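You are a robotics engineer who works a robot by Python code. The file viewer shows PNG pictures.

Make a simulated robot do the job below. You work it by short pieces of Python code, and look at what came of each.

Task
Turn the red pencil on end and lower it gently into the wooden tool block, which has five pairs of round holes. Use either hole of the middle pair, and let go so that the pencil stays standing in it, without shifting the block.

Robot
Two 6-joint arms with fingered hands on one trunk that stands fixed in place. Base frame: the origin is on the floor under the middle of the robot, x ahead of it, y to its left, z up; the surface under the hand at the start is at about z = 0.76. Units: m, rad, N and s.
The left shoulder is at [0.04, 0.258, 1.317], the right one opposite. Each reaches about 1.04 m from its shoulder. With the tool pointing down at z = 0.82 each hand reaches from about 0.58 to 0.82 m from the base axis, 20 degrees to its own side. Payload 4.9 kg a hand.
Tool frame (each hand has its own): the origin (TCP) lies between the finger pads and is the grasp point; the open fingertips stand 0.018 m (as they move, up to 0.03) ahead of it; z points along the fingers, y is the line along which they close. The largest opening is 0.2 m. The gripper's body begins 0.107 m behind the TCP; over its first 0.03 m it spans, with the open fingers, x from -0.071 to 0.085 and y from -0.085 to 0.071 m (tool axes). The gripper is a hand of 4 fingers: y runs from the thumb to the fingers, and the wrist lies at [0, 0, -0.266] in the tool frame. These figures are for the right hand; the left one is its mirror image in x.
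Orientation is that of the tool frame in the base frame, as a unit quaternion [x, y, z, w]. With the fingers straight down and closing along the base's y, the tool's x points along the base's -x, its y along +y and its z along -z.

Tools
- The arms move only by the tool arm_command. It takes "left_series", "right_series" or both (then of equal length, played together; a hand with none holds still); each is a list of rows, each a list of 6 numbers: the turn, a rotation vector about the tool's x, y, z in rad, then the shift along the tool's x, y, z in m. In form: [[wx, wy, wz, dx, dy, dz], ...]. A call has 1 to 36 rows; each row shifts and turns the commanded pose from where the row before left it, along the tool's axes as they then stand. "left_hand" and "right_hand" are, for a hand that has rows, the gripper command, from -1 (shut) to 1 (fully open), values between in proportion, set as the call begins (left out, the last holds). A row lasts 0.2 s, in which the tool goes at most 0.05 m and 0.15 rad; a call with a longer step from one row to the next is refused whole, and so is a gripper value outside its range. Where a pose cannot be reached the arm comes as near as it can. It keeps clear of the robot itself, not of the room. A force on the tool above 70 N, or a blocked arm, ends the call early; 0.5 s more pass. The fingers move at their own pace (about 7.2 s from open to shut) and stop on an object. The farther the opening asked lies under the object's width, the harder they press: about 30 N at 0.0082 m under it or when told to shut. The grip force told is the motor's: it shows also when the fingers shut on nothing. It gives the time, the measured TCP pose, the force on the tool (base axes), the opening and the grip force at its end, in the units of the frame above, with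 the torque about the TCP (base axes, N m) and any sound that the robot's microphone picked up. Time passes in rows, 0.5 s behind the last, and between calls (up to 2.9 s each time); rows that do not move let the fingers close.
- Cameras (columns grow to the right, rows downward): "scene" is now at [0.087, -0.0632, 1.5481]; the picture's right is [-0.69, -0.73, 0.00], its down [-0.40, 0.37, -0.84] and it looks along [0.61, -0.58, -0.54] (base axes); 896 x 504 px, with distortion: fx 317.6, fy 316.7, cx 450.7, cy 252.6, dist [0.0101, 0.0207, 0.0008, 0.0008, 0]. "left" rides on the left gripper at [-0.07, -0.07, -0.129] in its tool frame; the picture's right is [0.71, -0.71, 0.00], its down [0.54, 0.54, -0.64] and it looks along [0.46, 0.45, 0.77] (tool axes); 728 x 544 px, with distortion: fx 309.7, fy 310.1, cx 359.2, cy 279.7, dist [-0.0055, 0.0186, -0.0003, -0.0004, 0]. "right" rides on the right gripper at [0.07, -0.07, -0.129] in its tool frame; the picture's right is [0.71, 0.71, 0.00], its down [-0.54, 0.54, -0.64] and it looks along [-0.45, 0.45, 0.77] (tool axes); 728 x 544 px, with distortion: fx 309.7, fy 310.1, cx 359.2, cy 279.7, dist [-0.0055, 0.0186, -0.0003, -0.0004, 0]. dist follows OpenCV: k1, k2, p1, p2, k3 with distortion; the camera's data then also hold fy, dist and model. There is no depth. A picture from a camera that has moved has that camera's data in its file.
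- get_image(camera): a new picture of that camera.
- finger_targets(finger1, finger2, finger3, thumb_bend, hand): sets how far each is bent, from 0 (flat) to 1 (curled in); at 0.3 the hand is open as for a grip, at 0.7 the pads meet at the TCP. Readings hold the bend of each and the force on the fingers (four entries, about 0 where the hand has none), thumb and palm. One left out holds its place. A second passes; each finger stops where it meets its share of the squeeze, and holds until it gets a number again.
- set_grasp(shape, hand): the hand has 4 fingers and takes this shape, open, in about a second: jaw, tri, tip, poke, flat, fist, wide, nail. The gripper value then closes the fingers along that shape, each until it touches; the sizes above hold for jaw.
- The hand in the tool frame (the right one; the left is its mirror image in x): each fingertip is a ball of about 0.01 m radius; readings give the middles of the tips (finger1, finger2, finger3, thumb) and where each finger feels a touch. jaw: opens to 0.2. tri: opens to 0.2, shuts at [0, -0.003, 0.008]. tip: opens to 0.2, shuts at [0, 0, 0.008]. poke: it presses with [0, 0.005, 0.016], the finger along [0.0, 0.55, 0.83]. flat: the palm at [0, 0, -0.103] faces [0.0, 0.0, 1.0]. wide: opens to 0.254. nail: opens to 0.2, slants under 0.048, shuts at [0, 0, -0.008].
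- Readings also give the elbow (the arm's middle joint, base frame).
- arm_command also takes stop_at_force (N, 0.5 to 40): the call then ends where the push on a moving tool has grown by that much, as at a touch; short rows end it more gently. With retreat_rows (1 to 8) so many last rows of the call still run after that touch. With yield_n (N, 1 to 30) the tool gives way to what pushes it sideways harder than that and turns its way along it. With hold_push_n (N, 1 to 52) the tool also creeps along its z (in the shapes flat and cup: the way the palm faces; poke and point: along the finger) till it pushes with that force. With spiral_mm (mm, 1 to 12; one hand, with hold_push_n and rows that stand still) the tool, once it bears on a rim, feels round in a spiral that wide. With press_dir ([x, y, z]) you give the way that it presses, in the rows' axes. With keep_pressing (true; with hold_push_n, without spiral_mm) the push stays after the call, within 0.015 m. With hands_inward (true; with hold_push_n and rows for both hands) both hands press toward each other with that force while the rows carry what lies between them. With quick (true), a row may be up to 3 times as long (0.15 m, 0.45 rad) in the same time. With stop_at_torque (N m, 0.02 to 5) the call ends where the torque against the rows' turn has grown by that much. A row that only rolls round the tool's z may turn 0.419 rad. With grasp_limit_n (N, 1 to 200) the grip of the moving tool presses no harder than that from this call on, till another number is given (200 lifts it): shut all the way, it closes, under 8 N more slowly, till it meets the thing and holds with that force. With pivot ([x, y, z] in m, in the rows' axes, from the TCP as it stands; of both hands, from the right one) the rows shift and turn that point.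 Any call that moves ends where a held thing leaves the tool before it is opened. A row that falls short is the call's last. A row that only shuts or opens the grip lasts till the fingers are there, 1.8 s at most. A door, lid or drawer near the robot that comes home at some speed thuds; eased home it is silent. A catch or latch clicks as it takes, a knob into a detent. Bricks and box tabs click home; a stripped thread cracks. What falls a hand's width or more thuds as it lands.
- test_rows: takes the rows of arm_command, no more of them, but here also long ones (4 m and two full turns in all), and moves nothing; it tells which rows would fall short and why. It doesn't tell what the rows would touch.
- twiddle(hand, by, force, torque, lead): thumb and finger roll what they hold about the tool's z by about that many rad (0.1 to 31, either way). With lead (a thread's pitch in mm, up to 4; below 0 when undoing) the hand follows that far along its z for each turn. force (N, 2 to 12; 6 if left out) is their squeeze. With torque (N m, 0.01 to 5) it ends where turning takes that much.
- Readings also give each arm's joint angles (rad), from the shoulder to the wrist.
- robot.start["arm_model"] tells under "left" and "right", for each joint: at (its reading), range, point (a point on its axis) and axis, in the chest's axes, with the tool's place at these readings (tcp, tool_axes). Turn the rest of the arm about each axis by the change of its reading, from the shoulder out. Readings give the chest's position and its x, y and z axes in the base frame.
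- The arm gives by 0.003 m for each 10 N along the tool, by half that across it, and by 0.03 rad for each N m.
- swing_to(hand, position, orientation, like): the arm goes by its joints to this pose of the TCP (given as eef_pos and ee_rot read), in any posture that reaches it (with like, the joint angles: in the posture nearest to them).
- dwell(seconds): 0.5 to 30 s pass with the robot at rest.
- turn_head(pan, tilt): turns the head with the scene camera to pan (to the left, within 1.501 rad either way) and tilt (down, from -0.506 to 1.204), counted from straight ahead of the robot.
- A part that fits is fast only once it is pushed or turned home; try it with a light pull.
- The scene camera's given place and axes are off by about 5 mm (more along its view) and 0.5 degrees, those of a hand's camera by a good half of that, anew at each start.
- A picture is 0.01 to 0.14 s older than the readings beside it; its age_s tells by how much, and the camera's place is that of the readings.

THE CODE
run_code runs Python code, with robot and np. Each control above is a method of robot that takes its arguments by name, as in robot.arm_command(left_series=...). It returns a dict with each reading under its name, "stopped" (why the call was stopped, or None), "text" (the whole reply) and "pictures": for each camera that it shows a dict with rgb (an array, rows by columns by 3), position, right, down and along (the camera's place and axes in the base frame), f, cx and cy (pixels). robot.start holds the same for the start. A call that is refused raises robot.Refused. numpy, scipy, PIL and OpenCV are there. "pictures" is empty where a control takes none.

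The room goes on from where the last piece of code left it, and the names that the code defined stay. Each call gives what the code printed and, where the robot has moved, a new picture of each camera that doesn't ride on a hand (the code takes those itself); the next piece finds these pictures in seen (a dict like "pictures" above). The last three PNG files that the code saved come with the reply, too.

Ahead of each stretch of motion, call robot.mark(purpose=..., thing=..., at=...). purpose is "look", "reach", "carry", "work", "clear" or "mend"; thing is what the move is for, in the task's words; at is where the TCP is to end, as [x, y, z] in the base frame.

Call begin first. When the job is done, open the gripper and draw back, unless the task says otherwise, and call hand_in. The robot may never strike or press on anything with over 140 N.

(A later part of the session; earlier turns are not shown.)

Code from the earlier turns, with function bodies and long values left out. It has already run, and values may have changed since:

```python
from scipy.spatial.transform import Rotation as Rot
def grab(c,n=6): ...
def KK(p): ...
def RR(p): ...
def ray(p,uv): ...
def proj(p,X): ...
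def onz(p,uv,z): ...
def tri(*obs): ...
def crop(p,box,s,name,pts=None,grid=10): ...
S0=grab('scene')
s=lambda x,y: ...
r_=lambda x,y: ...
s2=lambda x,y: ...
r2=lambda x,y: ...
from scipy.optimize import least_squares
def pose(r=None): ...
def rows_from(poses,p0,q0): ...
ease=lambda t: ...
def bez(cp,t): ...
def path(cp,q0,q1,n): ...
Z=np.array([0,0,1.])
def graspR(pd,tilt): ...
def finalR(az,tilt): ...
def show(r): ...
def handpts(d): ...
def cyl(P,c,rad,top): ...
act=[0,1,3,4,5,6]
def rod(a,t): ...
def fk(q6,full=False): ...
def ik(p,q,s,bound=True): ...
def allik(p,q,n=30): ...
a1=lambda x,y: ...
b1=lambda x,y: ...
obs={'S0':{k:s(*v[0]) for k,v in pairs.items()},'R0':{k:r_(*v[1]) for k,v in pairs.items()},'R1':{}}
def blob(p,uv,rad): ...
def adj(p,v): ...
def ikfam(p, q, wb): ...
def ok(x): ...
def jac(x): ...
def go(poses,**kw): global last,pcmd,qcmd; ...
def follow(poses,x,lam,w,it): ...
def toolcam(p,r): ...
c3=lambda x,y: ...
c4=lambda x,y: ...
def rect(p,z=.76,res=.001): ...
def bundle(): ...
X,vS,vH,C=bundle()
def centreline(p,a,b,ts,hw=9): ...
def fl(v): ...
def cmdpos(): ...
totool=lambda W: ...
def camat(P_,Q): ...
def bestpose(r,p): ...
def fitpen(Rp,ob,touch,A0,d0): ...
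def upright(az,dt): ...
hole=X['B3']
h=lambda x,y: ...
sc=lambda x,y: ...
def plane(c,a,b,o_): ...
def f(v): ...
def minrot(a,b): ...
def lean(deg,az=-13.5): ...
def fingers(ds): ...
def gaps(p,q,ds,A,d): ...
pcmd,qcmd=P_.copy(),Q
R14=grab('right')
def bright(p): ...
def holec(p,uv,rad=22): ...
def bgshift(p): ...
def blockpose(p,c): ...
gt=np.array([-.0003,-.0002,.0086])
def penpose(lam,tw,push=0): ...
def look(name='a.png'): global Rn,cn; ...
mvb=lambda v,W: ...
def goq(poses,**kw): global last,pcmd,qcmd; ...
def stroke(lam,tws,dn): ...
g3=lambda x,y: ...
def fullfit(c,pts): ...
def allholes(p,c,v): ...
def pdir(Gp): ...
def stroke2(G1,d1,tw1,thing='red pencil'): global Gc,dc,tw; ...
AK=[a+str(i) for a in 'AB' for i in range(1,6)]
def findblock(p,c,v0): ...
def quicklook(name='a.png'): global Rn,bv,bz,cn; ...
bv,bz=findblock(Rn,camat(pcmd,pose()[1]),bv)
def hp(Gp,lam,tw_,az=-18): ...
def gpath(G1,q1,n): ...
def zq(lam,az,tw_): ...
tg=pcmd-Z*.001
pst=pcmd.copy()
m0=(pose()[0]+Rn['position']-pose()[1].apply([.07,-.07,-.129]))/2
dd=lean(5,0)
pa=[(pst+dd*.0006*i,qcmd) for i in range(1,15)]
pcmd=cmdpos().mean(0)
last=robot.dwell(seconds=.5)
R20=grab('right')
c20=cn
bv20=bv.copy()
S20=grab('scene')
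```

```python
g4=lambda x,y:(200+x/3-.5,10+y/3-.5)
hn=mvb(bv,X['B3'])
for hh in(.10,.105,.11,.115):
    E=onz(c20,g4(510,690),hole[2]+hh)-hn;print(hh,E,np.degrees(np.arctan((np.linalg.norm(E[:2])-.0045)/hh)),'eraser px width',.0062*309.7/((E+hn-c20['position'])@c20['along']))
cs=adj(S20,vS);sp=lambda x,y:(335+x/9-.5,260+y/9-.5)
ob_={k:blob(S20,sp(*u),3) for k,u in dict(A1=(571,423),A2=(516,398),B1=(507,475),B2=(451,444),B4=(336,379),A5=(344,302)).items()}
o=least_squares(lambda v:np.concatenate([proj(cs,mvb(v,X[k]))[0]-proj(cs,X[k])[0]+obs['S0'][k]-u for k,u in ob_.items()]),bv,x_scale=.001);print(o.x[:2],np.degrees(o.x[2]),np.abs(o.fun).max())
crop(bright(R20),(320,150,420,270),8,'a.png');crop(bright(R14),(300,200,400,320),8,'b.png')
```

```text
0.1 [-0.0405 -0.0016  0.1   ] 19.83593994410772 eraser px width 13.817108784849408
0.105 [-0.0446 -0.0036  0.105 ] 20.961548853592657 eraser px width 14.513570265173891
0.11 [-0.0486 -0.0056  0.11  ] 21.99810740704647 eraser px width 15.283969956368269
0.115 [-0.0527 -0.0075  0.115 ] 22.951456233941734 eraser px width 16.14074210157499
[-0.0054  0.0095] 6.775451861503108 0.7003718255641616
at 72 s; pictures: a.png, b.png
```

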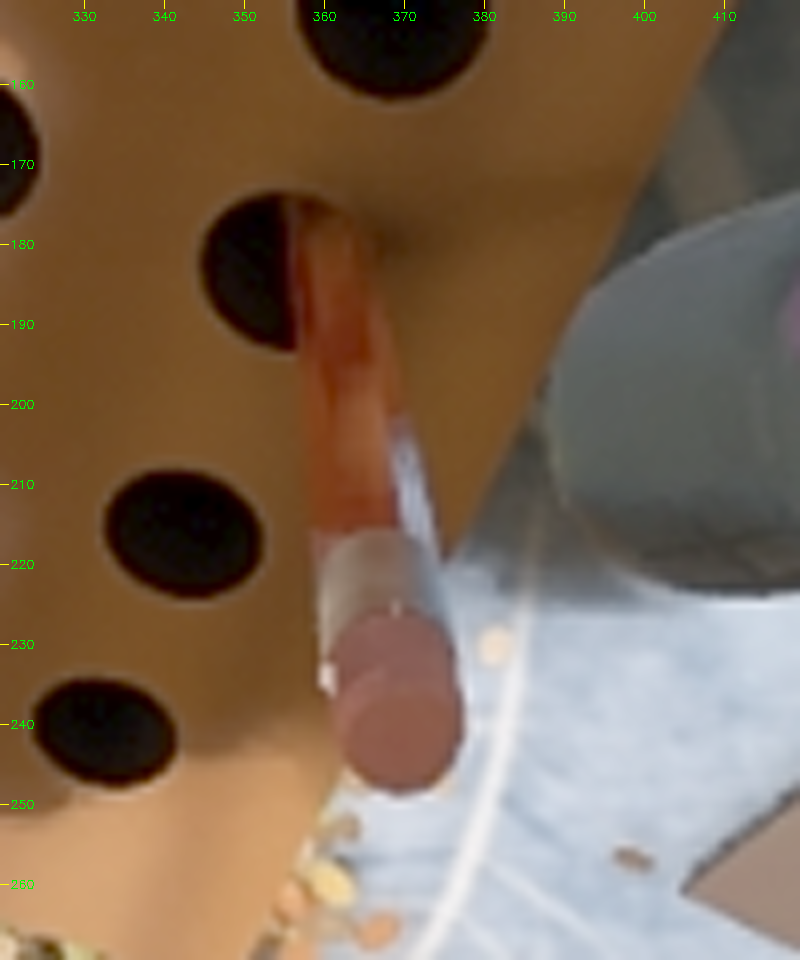

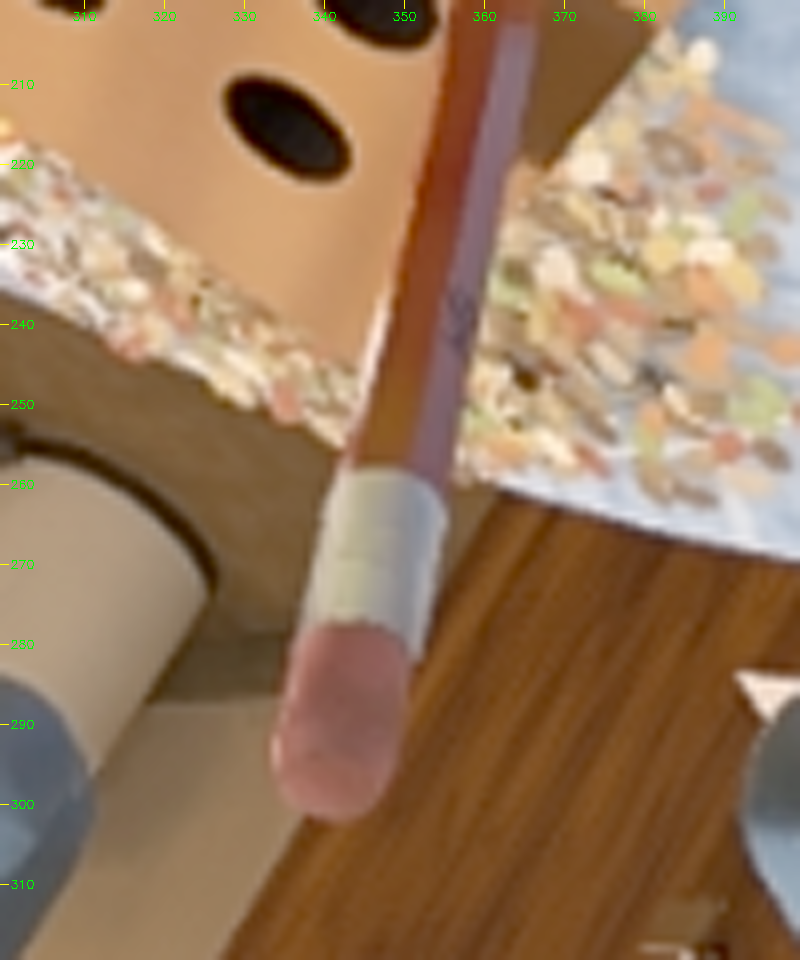

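```python
ims=[robot.get_image(camera='right')['pictures']['right']['rgb'].astype(float) for i in range(16)]
m=np.mean(ims,0);print('motion',np.abs(np.mean(ims[:4],0)-np.mean(ims[-4:],0))[170:255,350:385].mean(),np.abs(m-R20['rgb'])[170:255,350:385].mean())
q_=dict(R20);q_['rgb']=np.clip(m*14,0,255).astype(np.uint8)
def ring(k,D,r=.00835):
    a=np.linspace(0,2*np.pi,17)[:-1];return mvb(bv,X[k])+Z*(bz-D)+np.c_[np.cos(a),np.sin(a),0*a]*r
crop(q_,(295,60,410,200),8,'a.png');crop(q_,(295,60,410,200),8,'b.png',proj(c20,np.vstack([ring('A1',.03),ring('B1',.03)])))
```

```text
motion 1.0788515406162464 3.5078851540616247
at 76 s; pictures: a.png, b.png
```

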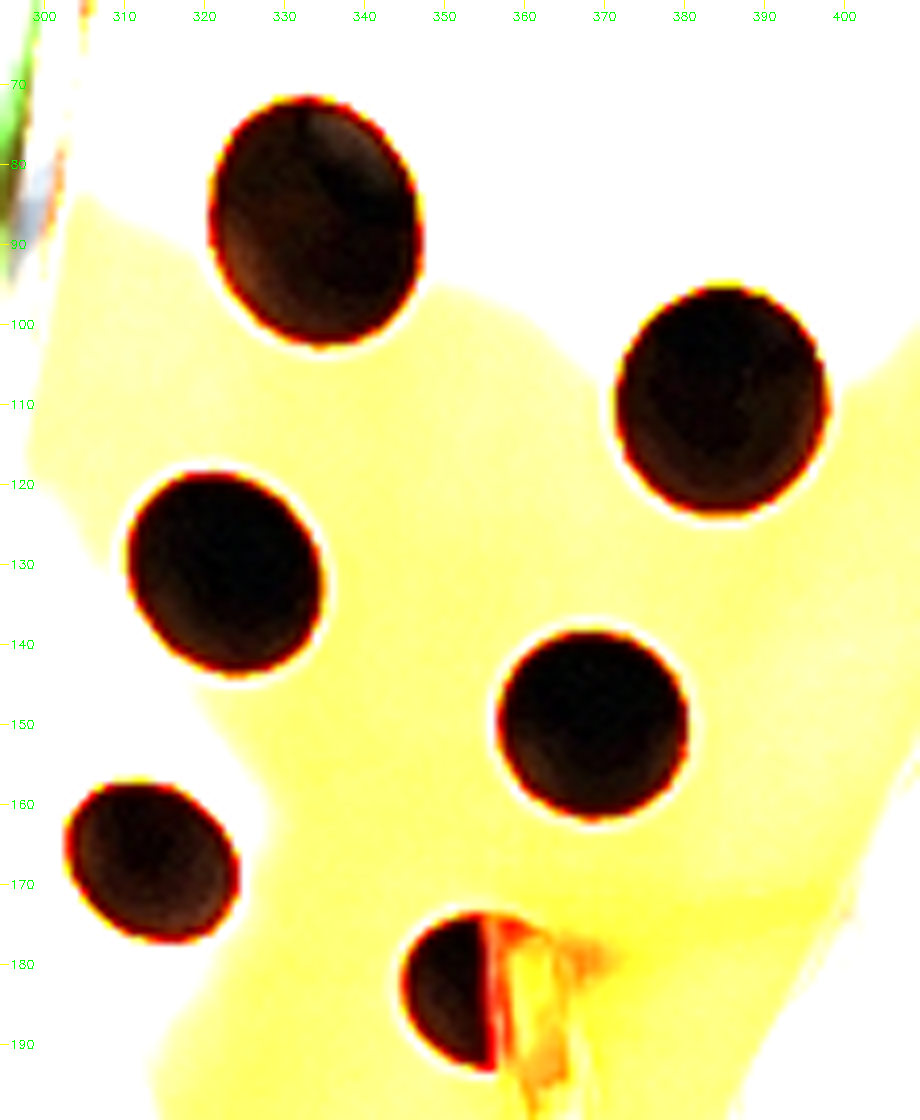

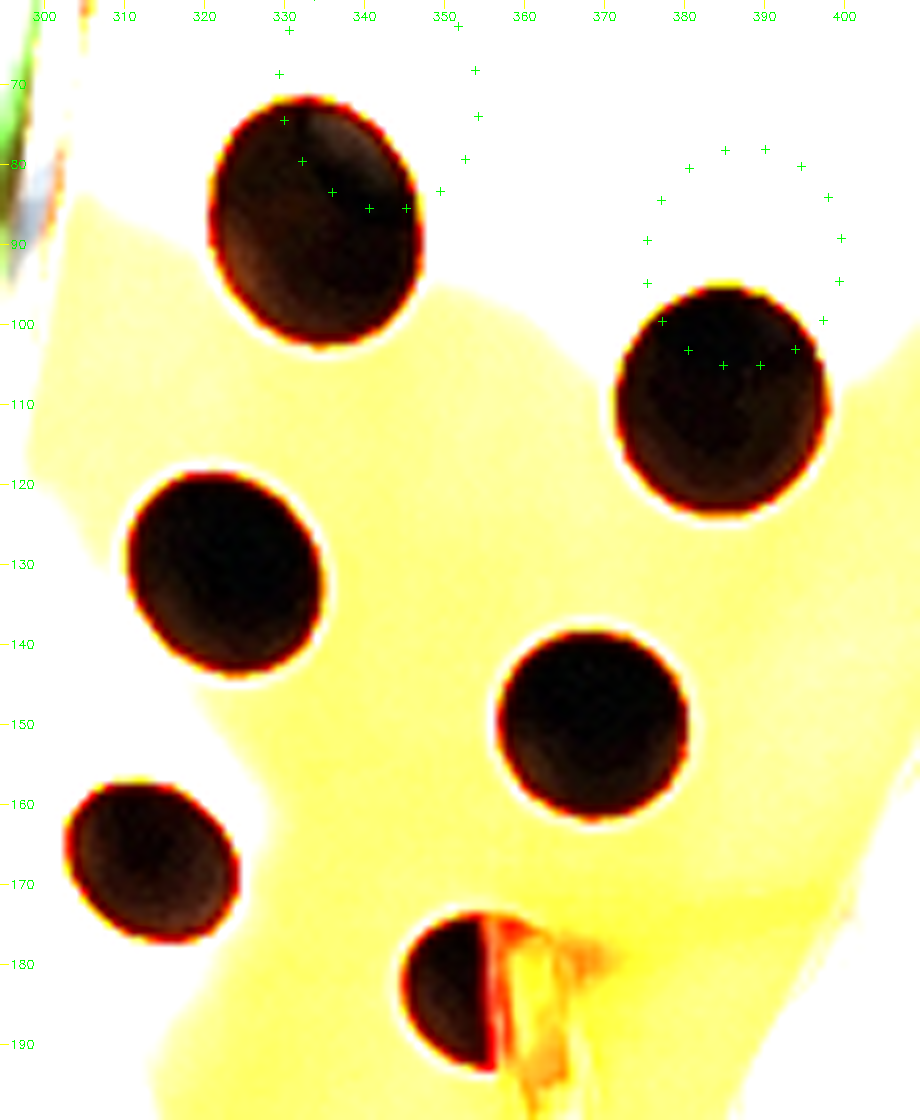

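```python
R21=dict(R20);R21['rgb']=np.mean(ims[-6:],0).astype(np.uint8)
R22=grab('right',2)
crop(bright(R21),(320,150,420,270),8,'a.png');crop(bright(R22),(320,150,420,270),8,'b.png',proj(c20,ring('B3',0)))
q_=dict(R20);q_['rgb']=np.clip(m*30,0,255).astype(np.uint8);crop(q_,(310,60,360,110),16,'c.png',proj(c20,np.vstack([ring('A1',D) for D in(0,.035,.04)])))
```

```text
at 79 s; pictures: a.png, b.png, c.png
```

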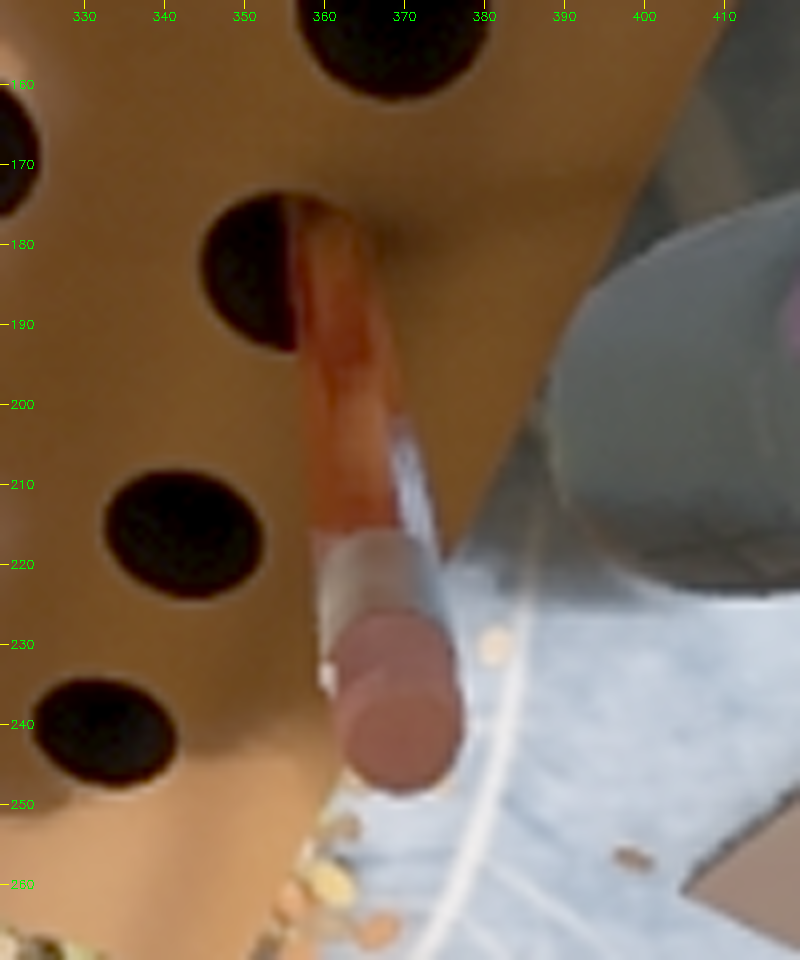

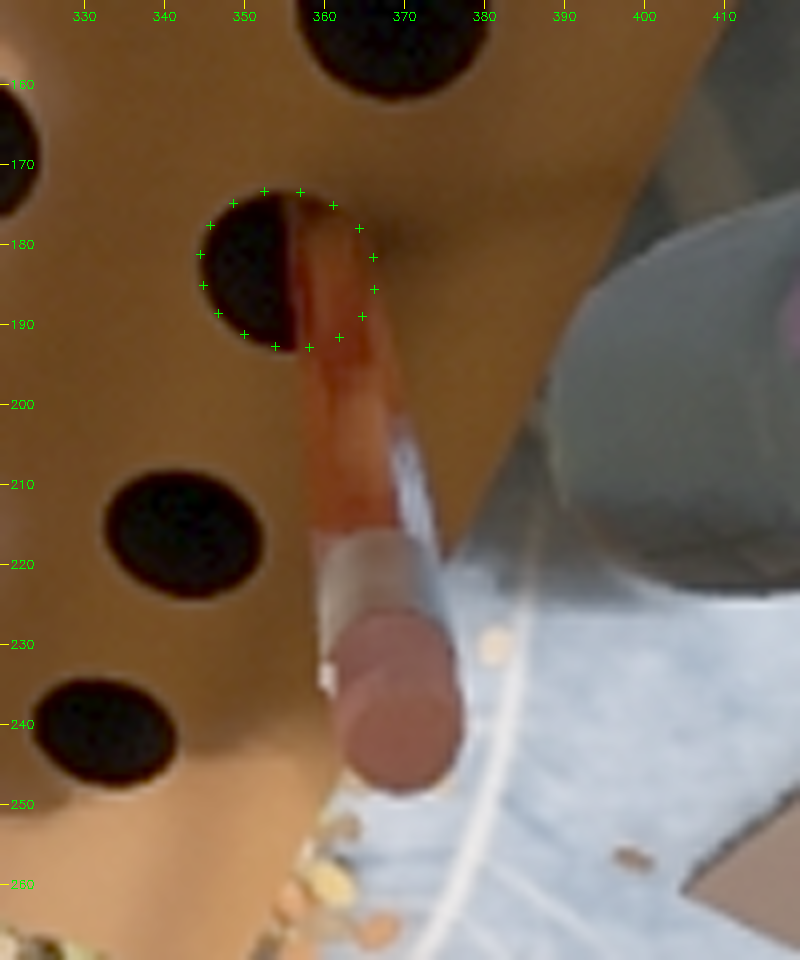

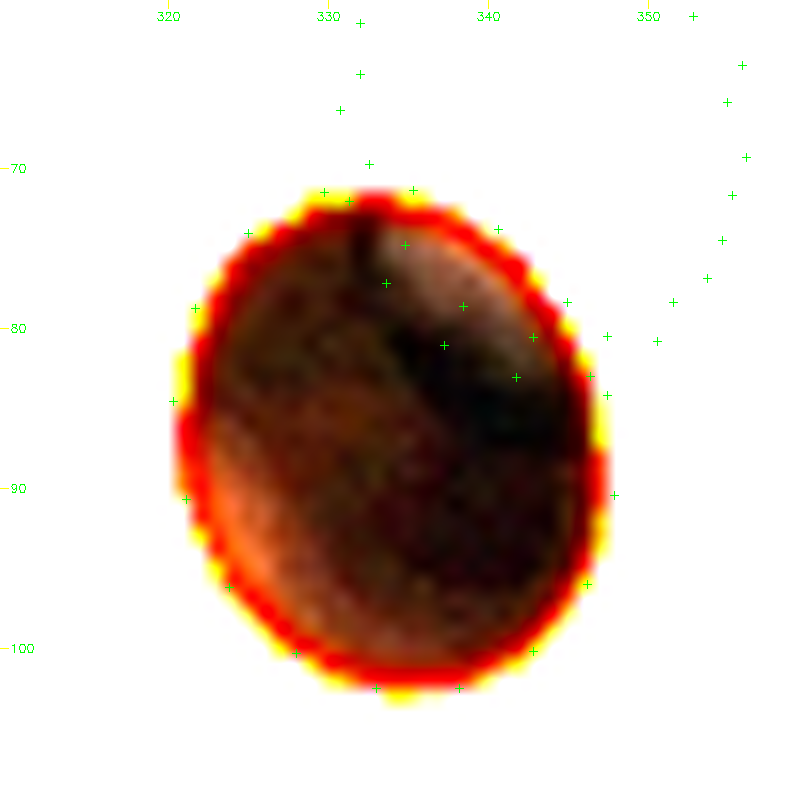

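```python
hn=mvb(bv,X['B3'])+Z*bz
E=onz(c20,(369.3,241),hn[2]+.106);rim=hn+np.array([-.0042,.0025,0]);d2=(rim-E)/np.linalg.norm(rim-E);print(E-hn,np.degrees(np.arccos(-d2[2])),np.degrees(np.arctan2(d2[1],d2[0])))
q1=minrot(qcmd.apply(Z),d2)*qcmd;G1=E+d2*.031;p1=G1-q1.apply(gt)
pa=gpath(G1,q1,6);print([gaps(p,q,[.04]*4,E,d2).min().round(3) for p,q in pa])
robot.mark(purpose='mend',thing='red pencil',at=p1.tolist())
goq(pa+[pa[-1]]*2);Gc=G1;quicklook();R23=Rn;c23=cn
crop(bright(Rn),(300,150,410,320),6,'b.png',proj(cn,np.array([E,G1,rim,E+d2*.0228])))
```

```text
[-0.0441 -0.0033  0.106 ] 20.822198493702746 8.305627077262734
[np.float64(0.009), np.float64(0.013), np.float64(0.017), np.float64(0.022), np.float64(0.025), np.float64(0.026)]
t 81.2 F [-0.11, 0.04, 0.2] [-0.3, 1.1, 0.1] T [-0.02, 0.02, 0.01] [0.1, 0.0, 0.0, 0.0, 0.0, 0.1] None []
  block mm [-4.5  8.8] z 0.4 yaw 5.7 res 0.33 7 of 7
at 81 s; pictures: scene, a.png, b.png
```

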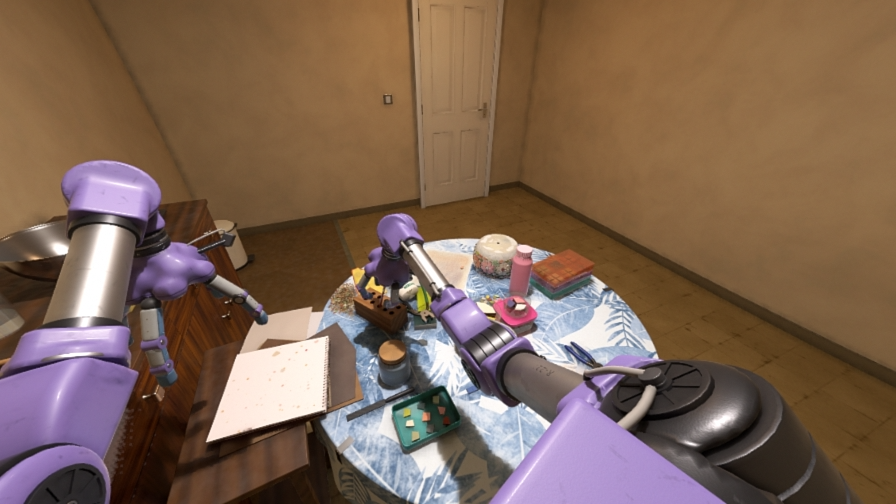

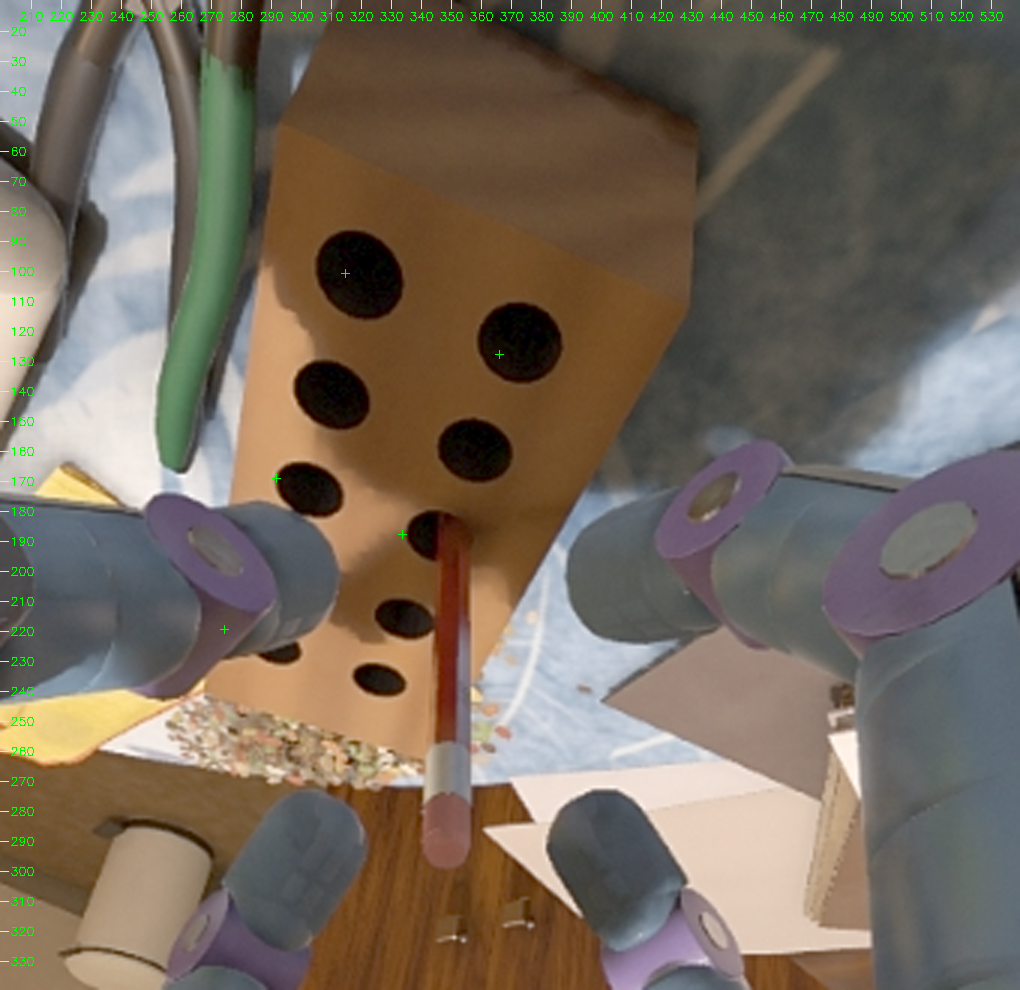

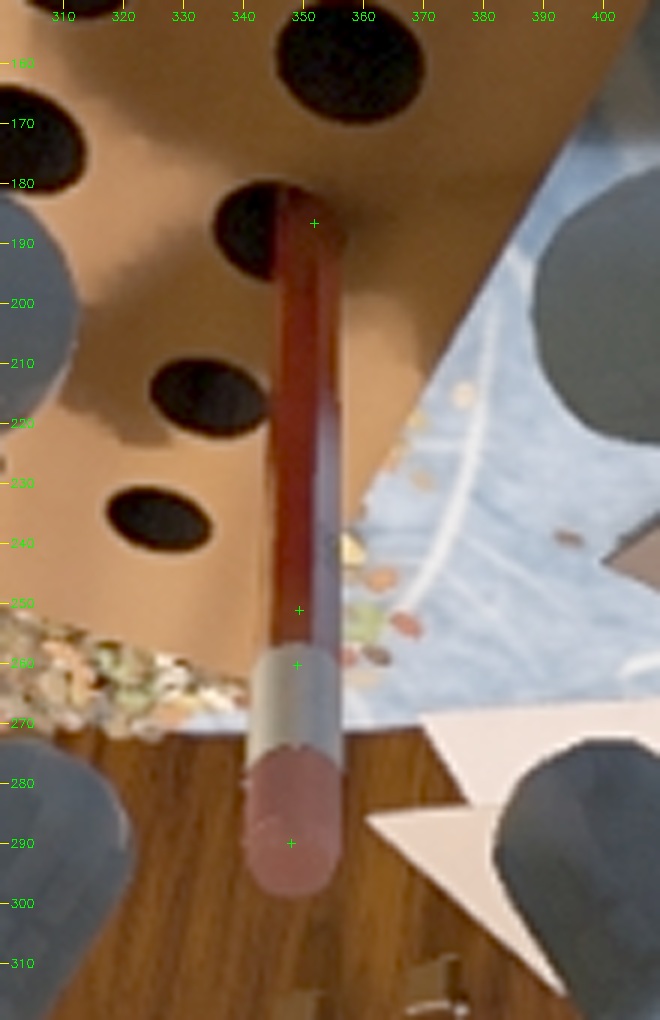

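```python
def reg(c,v,z):   # camera shifted so that the block has one common pose
    c=dict(c);c['position']=c['position']-np.r_[v[:2]-bv[:2],z-bz];return c
E2,e=tri((reg(c20,bv20,-.0007),(369.3,241)),(c23,(348,292.3)));hn=mvb(bv,X['B3'])+Z*bz;rim=hn+np.array([-.0042,.0025,0])
d3=(rim-E2)/np.linalg.norm(rim-E2);print(E2-hn,e,np.degrees(np.arccos(-d3[2])),'inside',.1745-np.linalg.norm(rim-E2))
G1=E2+d3*((Gc-E2)@d3);print('correction',G1-Gc);G1=Gc+np.clip(G1-Gc,-.002,.002)*.7;sgrip=(G1-E2)@d3;print('grip from eraser',sgrip)
p1=G1-qcmd.apply(gt)
robot.mark(purpose='mend',thing='red pencil',at=p1.tolist())
goq([(p1,qcmd)]*4,right_hand=-1,grasp_limit_n=6);print(last['right_finger forces'],last['right_fingertips'],last.get('right_mean force'))
qa=qcmd;roll=0.
def twistpull(rolls,pull):
    global roll
    seq=[];t0=roll
    for t1 in rolls:
        k=int(np.ceil(abs(t1-t0)/.145));seq+=list(np.linspace(t0,t1,k+1)[1:]);t0=t1
    p0_=pcmd.copy();pa=[(p0_-qa.apply(Z)*pull*(i+1)/len(seq),qa*Rot.from_rotvec([0,0,t])) for i,t in enumerate(seq)]
    robot.mark(purpose='mend',thing='red pencil',at=pa[-1][0].tolist());goq(pa+[pa[-1]]*2);roll=t0
if min(last['right_finger forces'][:3])>1.5:
    twistpull([.55,0],.005);quicklook();fullfit(cn,allholes(Rn,cn,bv))
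```

```text
[-0.0452 -0.0036  0.1073] [0.00024176973641404698, 0.0002417697364143967] 21.11286255576618 inside 0.05952673913735401
correction [-0.0009 -0.0008 -0.0004]
grip from eraser 0.03390339352224485
[4.6, 7.9, 4.9, 0.0, 7.8, 0.1] [[0.0106, -0.0007, 0.0092], [0.0005, 0.0098, 0.0089], [-0.0117, 0.0004, 0.0077], [-0.0001, -0.0115, 0.0095]] [0.05, 0.08, 0.03]
t 86.8 F [0.33, -0.33, -0.03] [-0.3, -0.2, 0.0] T [-0.03, -0.03, 0.01] [4.7, 7.8, 4.8, 0.0, 7.8, 0.0] None []
  block mm [-4.6  9.1] z 1.2 yaw 5.57 res 0.23 6 of 6
shift mm [-4.3  9.2  1.1] rot deg [ 0.19 -0.23  5.54] res 0.18 6
at 87 s; pictures: scene, a.png
```

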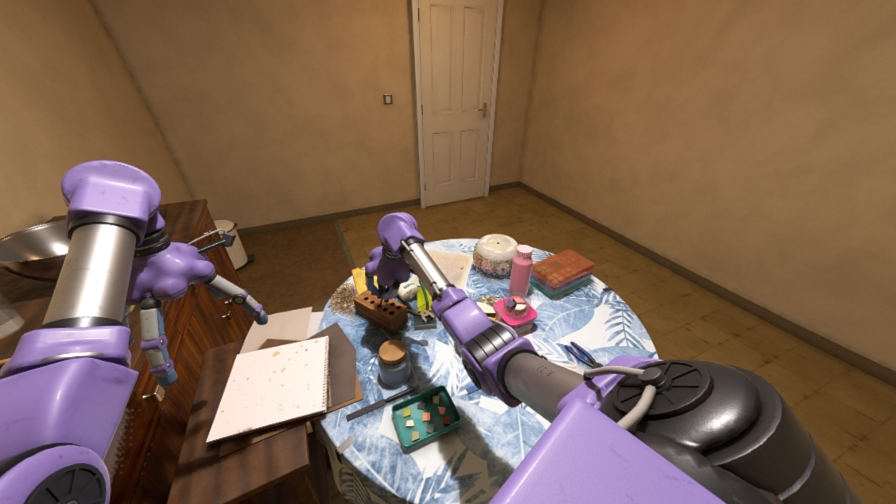

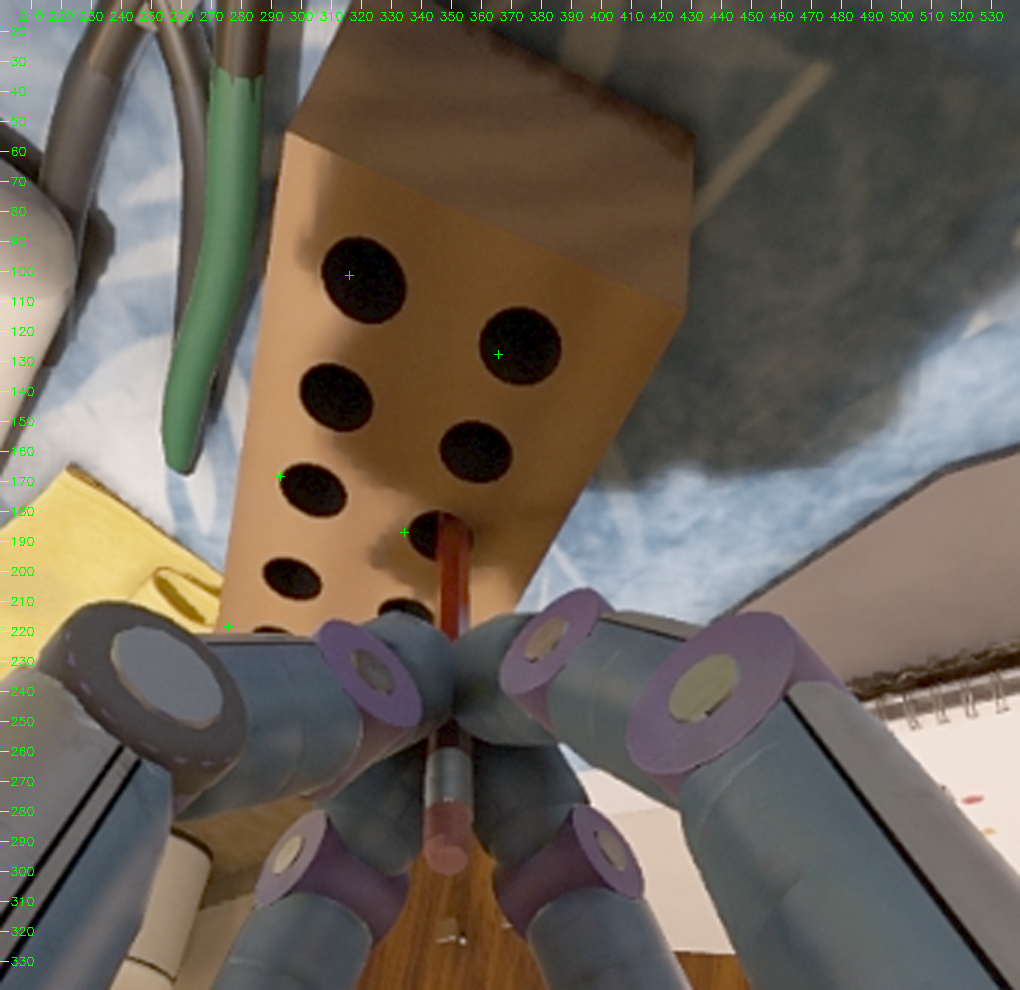

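```python
b0=bv.copy()
for rolls,pull in[([-.5,0],.012),([.55,0],.019)]:
    twistpull(rolls,pull);quicklook()
    if np.linalg.norm(bv[:2]-b0[:2])>.003 or bz>.003 or last['right_mean force'][2]<-1:print('block follows');break
Gc=pcmd+qcmd.apply(gt);print('inside',.1745-sgrip-np.linalg.norm(Gc-rim))
```

```text
t 89.1 F [-0.23, -0.16, -0.27] [0.4, 0.2, -0.3] T [0.0, -0.01, -0.02] [4.4, 8.2, 4.7, 0.0, 8.7, 0.0] None []
  block mm [-4.8  8.6] z 0.2 yaw 5.53 res 0.25 8 of 8
t 91.5 F [0.3, 0.1, 0.23] [-0.5, -0.6, 0.4] T [-0.02, 0.05, -0.01] [4.3, 8.2, 4.8, 0.0, 8.8, 0.1] None []
  block mm [-4.7  9. ] z 0.5 yaw 5.7 res 0.18 8 of 8
inside 0.02352589851458395
at 92 s; pictures: scene, a.png
```

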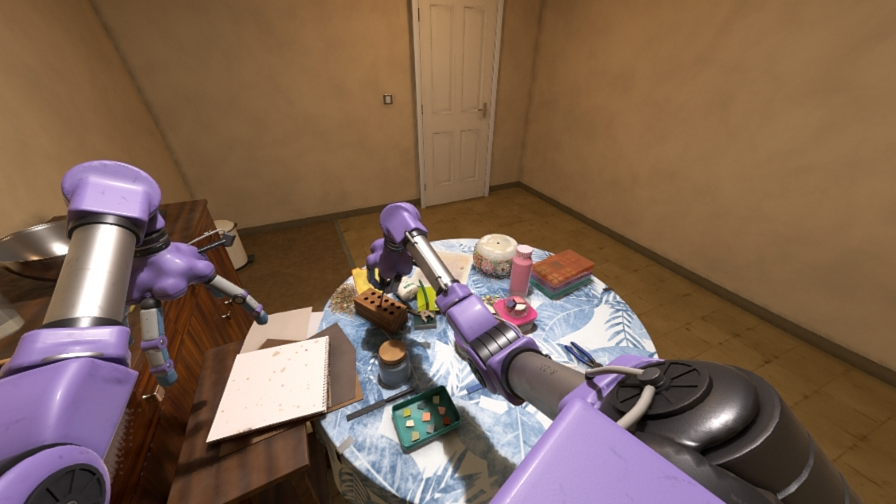

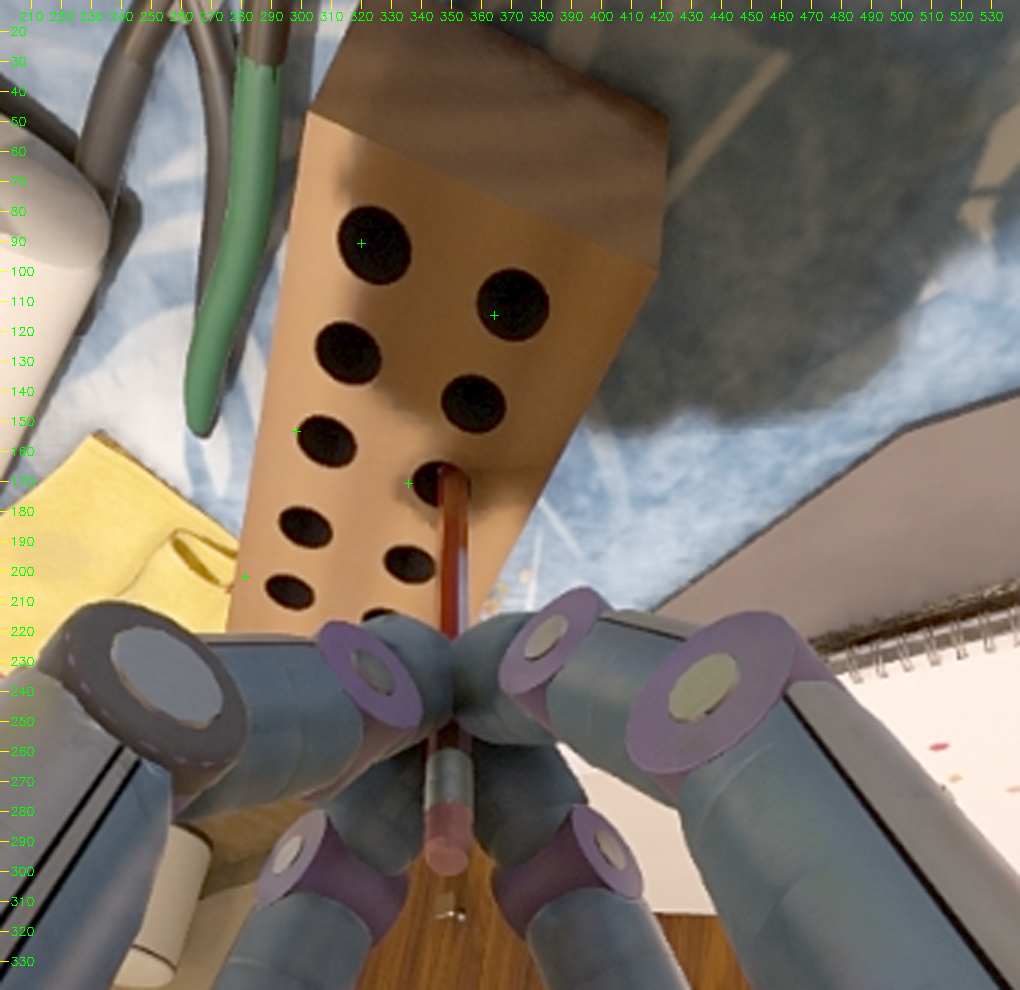

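```python
hn=mvb(bv,X['B3'])+Z*bz;Lg=.1745-sgrip
df=lean(8.5,-13);qd=minrot(qcmd.apply(Z),df)*qcmd
def atdepth(D):
    tip=hn-Z*.019+df*(D-.019)/-df[2];return tip-df*Lg-qd.apply(gt)
x,e=ik(atdepth(.058),qd,np.array(last['right_joint angles'])[act]);print(x,e);assert e<1e-4
tt=gt+Z*Lg;tip0=pcmd+qcmd.apply(tt);tip1=atdepth(.026)+qd.apply(tt);print(tip0-hn,tip1-hn)
pa=[(p-q.apply(tt),q) for p,q in path([tip0,tip1],qcmd,qd,8)]
robot.mark(purpose='carry',thing='red pencil',at=atdepth(.034).tolist())
goq(pa+[pa[-1]]*2);quicklook()
for D in np.arange(.030,.0421,.0015):
    goq([(atdepth(D),qd)]*5);F=last['right_mean force'];print(round(D,4),F,last['right_finger forces'],last['stopped'])
    if F[2]>.6 or last['stopped']:break
quicklook('b.png')
```

```text
[ 1.0613  0.2354  0.6109  0.7008 -1.8608 -0.9317] 3.807796053951447e-11
[ 0.0042  0.0036 -0.0221] [ 0.001  -0.0002 -0.026 ]
t 93.8 F [0.13, -0.23, 0.49] [-0.3, 0.5, 0.2] T [-0.02, -0.02, 0.0] [4.5, 8.0, 4.6, 0.1, 8.8, 0.0] None []
  block mm [-4.1  9. ] z 0.4 yaw 5.39 res 0.46 5 of 5
0.03 [0.25, -0.05, 0.17] [4.6, 7.9, 5.2, 0.1, 8.5, 0.0] None
0.0315 [0.14, 0.13, -0.16] [5.1, 7.6, 4.8, 0.0, 8.0, 0.0] None
0.033 [0.02, -0.01, -0.14] [4.6, 7.8, 5.0, 0.0, 8.7, 0.0] None
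0.0345 [0.28, 0.14, -0.17] [4.4, 7.7, 4.5, 0.0, 8.4, 0.0] None
0.036 [0.26, 0.05, -0.02] [4.3, 8.5, 4.2, 0.0, 8.9, 0.0] None
0.0375 [-0.14, 0.65, -0.06] [4.4, 8.6, 4.4, 0.0, 8.9, 0.0] None
0.039 [0.13, -0.24, 0.01] [4.1, 8.4, 4.3, 0.1, 9.0, 0.1] None
0.0405 [-0.1, -0.09, -0.07] [4.2, 8.3, 4.4, 0.1, 8.2, 0.0] None
0.042 [0.05, -0.21, -0.06] [4.0, 8.4, 4.4, 0.1, 8.6, 0.0] None
t 106.5 F [0.05, -0.21, -0.06] [0.0, 0.4, -0.3] T [0.03, 0.05, 0.01] [4.0, 8.4, 4.4, 0.1, 8.6, 0.0] None []
  block mm [-3.9  8.2] z -0.5 yaw 5.56 res 0.14 4 of 4
at 107 s; pictures: scene, a.png, b.png
```

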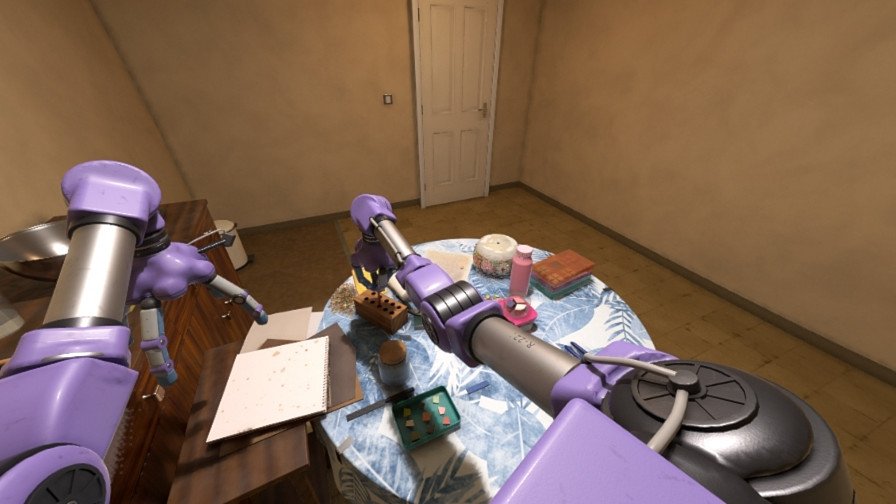

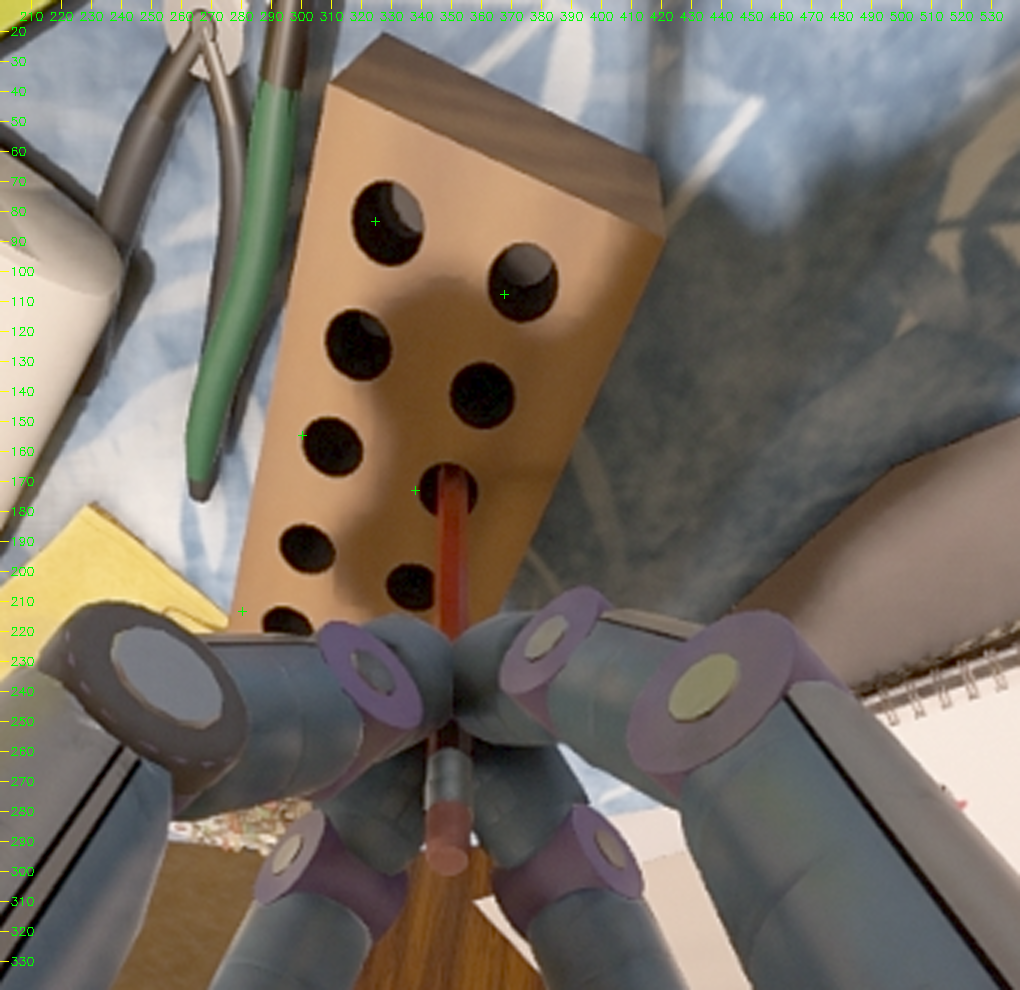

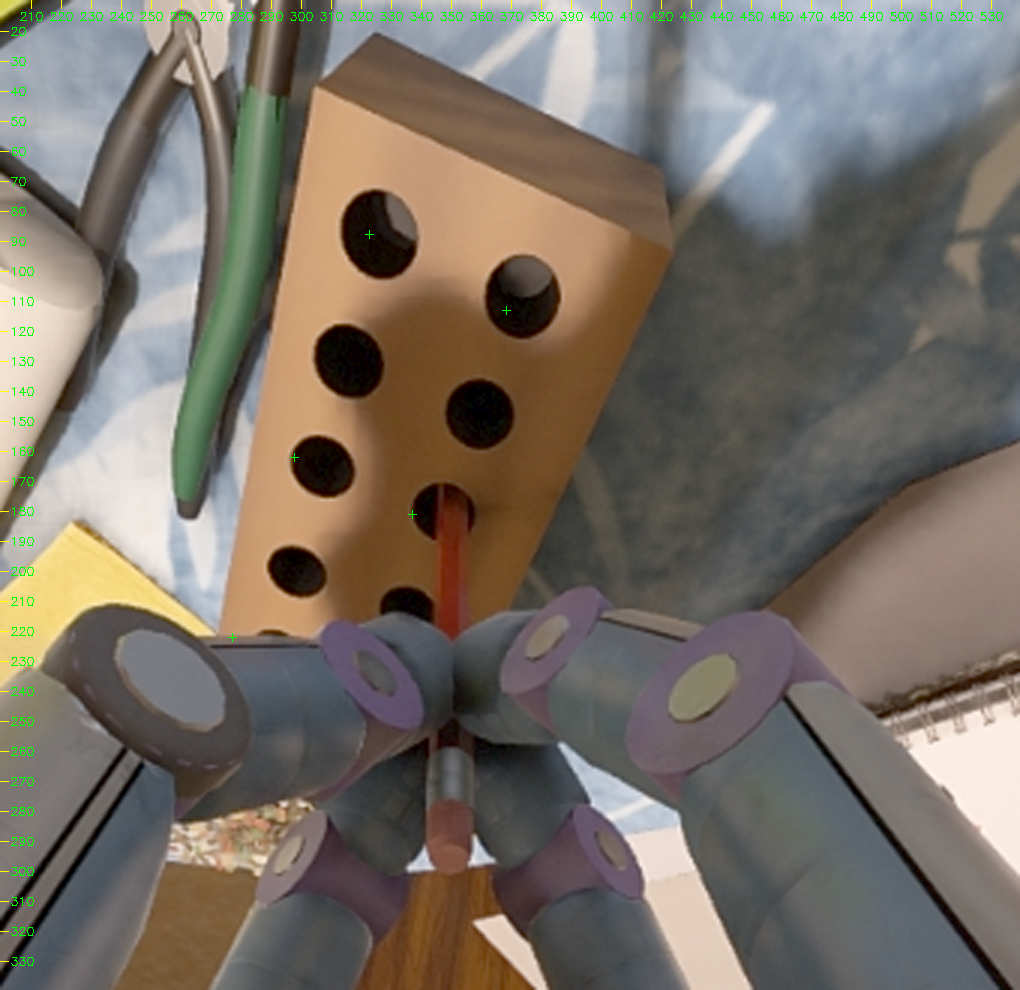

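```python
Ds=list(np.arange(.0435,.0525,.0015))+list(np.arange(.0528,.063,.0006))
pa=[(atdepth(.042)+lean(4,-13)*(D-.042),qd) for D in Ds]
off_=cmdpos().mean(0)-pcmd
robot.mark(purpose='carry',thing='red pencil',at=atdepth(.057).tolist())
goq(pa,stop_at_force=1.8);print(last['stopped'],last['right_wrist_force'])
pcmd=cmdpos().mean(0)-off_;print('depth',.042+atdepth(.042)[2]-pcmd[2])
last=robot.dwell(seconds=1.0);quicklook()
```

```text
stopped in row 20 (right hand): the force on the tool changed by as much as was asked; the commanded pose now lies on the row's line, as far along as the tool got [0.0, 0.3, 1.1]
depth 0.05856611601434292
t 116.2 F [0.18, -0.02, 0.18] [0.5, -0.6, -0.3] T [0.01, 0.01, 0.02] [5.1, 7.6, 5.0, 0.1, 7.7, 0.0] None []
  block mm [-3.8  8.5] z -1.7 yaw 5.64 res 0.07 4 of 4
at 116 s; pictures: scene, a.png
```

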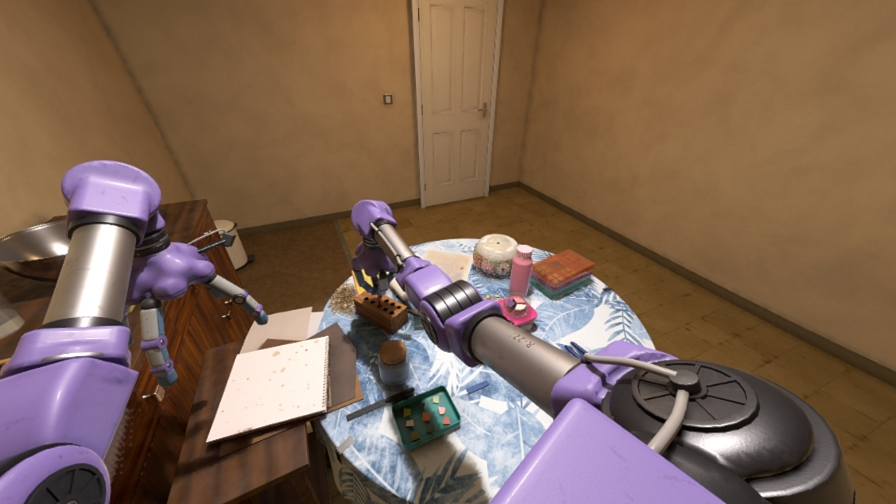

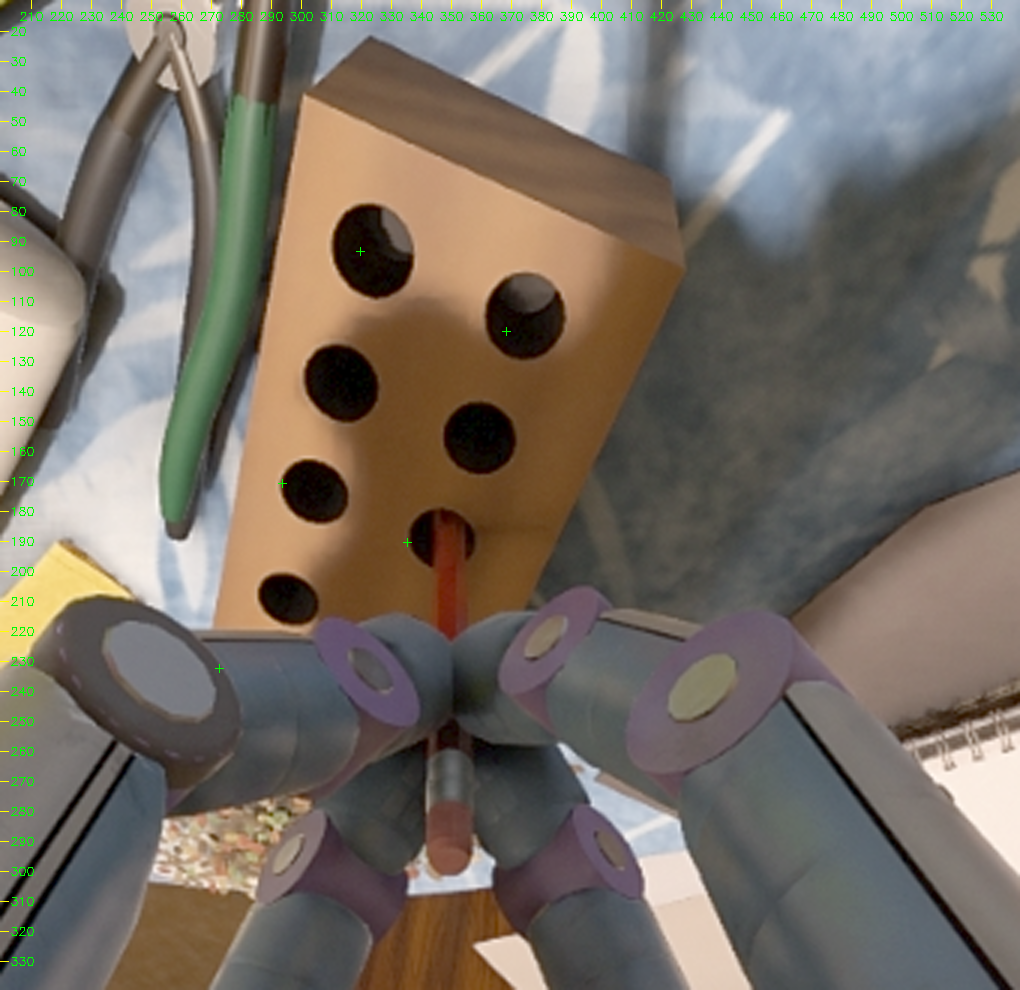

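```python
Gc=pcmd+qcmd.apply(gt);s_top=(Gc[2]-hn[2])/-df[2];top=Gc+df*s_top;print(top-hn)
u_=np.array([np.cos(np.radians(-13)),np.sin(np.radians(-13)),0]);d5=lean(5.5,-13);q5=minrot(df,d5)*qcmd
G5=hn-u_*.005-d5*(s_top+.0002);p5=G5-q5.apply(gt)
x,e=ik(p5,q5,np.array(last['right_joint angles'])[act]);print(x,e)
pa=[(p-q.apply(gt),q) for p,q in path([Gc,(Gc+G5)/2+Z*.003,G5],qcmd,q5,6)]
t=robot.test_rows(right_series=rows_from(pa,pcmd,qcmd))['text'];assert t.startswith('every') and x[2]>.3,t
robot.mark(purpose='carry',thing='red pencil',at=p5.tolist())
goq(pa+[pa[-1]]*2,right_hand=-1,grasp_limit_n=2);quicklook('b.png')
robot.mark(purpose='clear',thing='red pencil',at=p5.tolist())
goq([(p5,q5)],right_hand=-0.4);quicklook()
```

```text
[-0.0033  0.0009  0.    ]
[ 1.2094  0.2275  0.3437  0.6252 -1.7659 -0.9964] 3.272834004510433e-10
t 121.2 F [0.26, -0.11, 0.31] [-0.5, 0.2, -0.5] T [0.03, 0.01, 0.0] [2.1, 4.3, 2.1, 0.0, 4.6, 0.0] None []
  block mm [-3.8  8.3] z -2.5 yaw 5.81 res 0.21 4 of 4
t 122.8 F [0.1, 0.18, 0.14] [-0.4, -1.2, 0.5] T [0.01, 0.0, 0.0] [0.1, 0.0, 0.1, 0.0, 0.0, 0.0] None []
  block mm [-3.9  7.8] z -2.4 yaw 5.63 res 0.46 6 of 6
at 123 s; pictures: scene, b.png, a.png
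```

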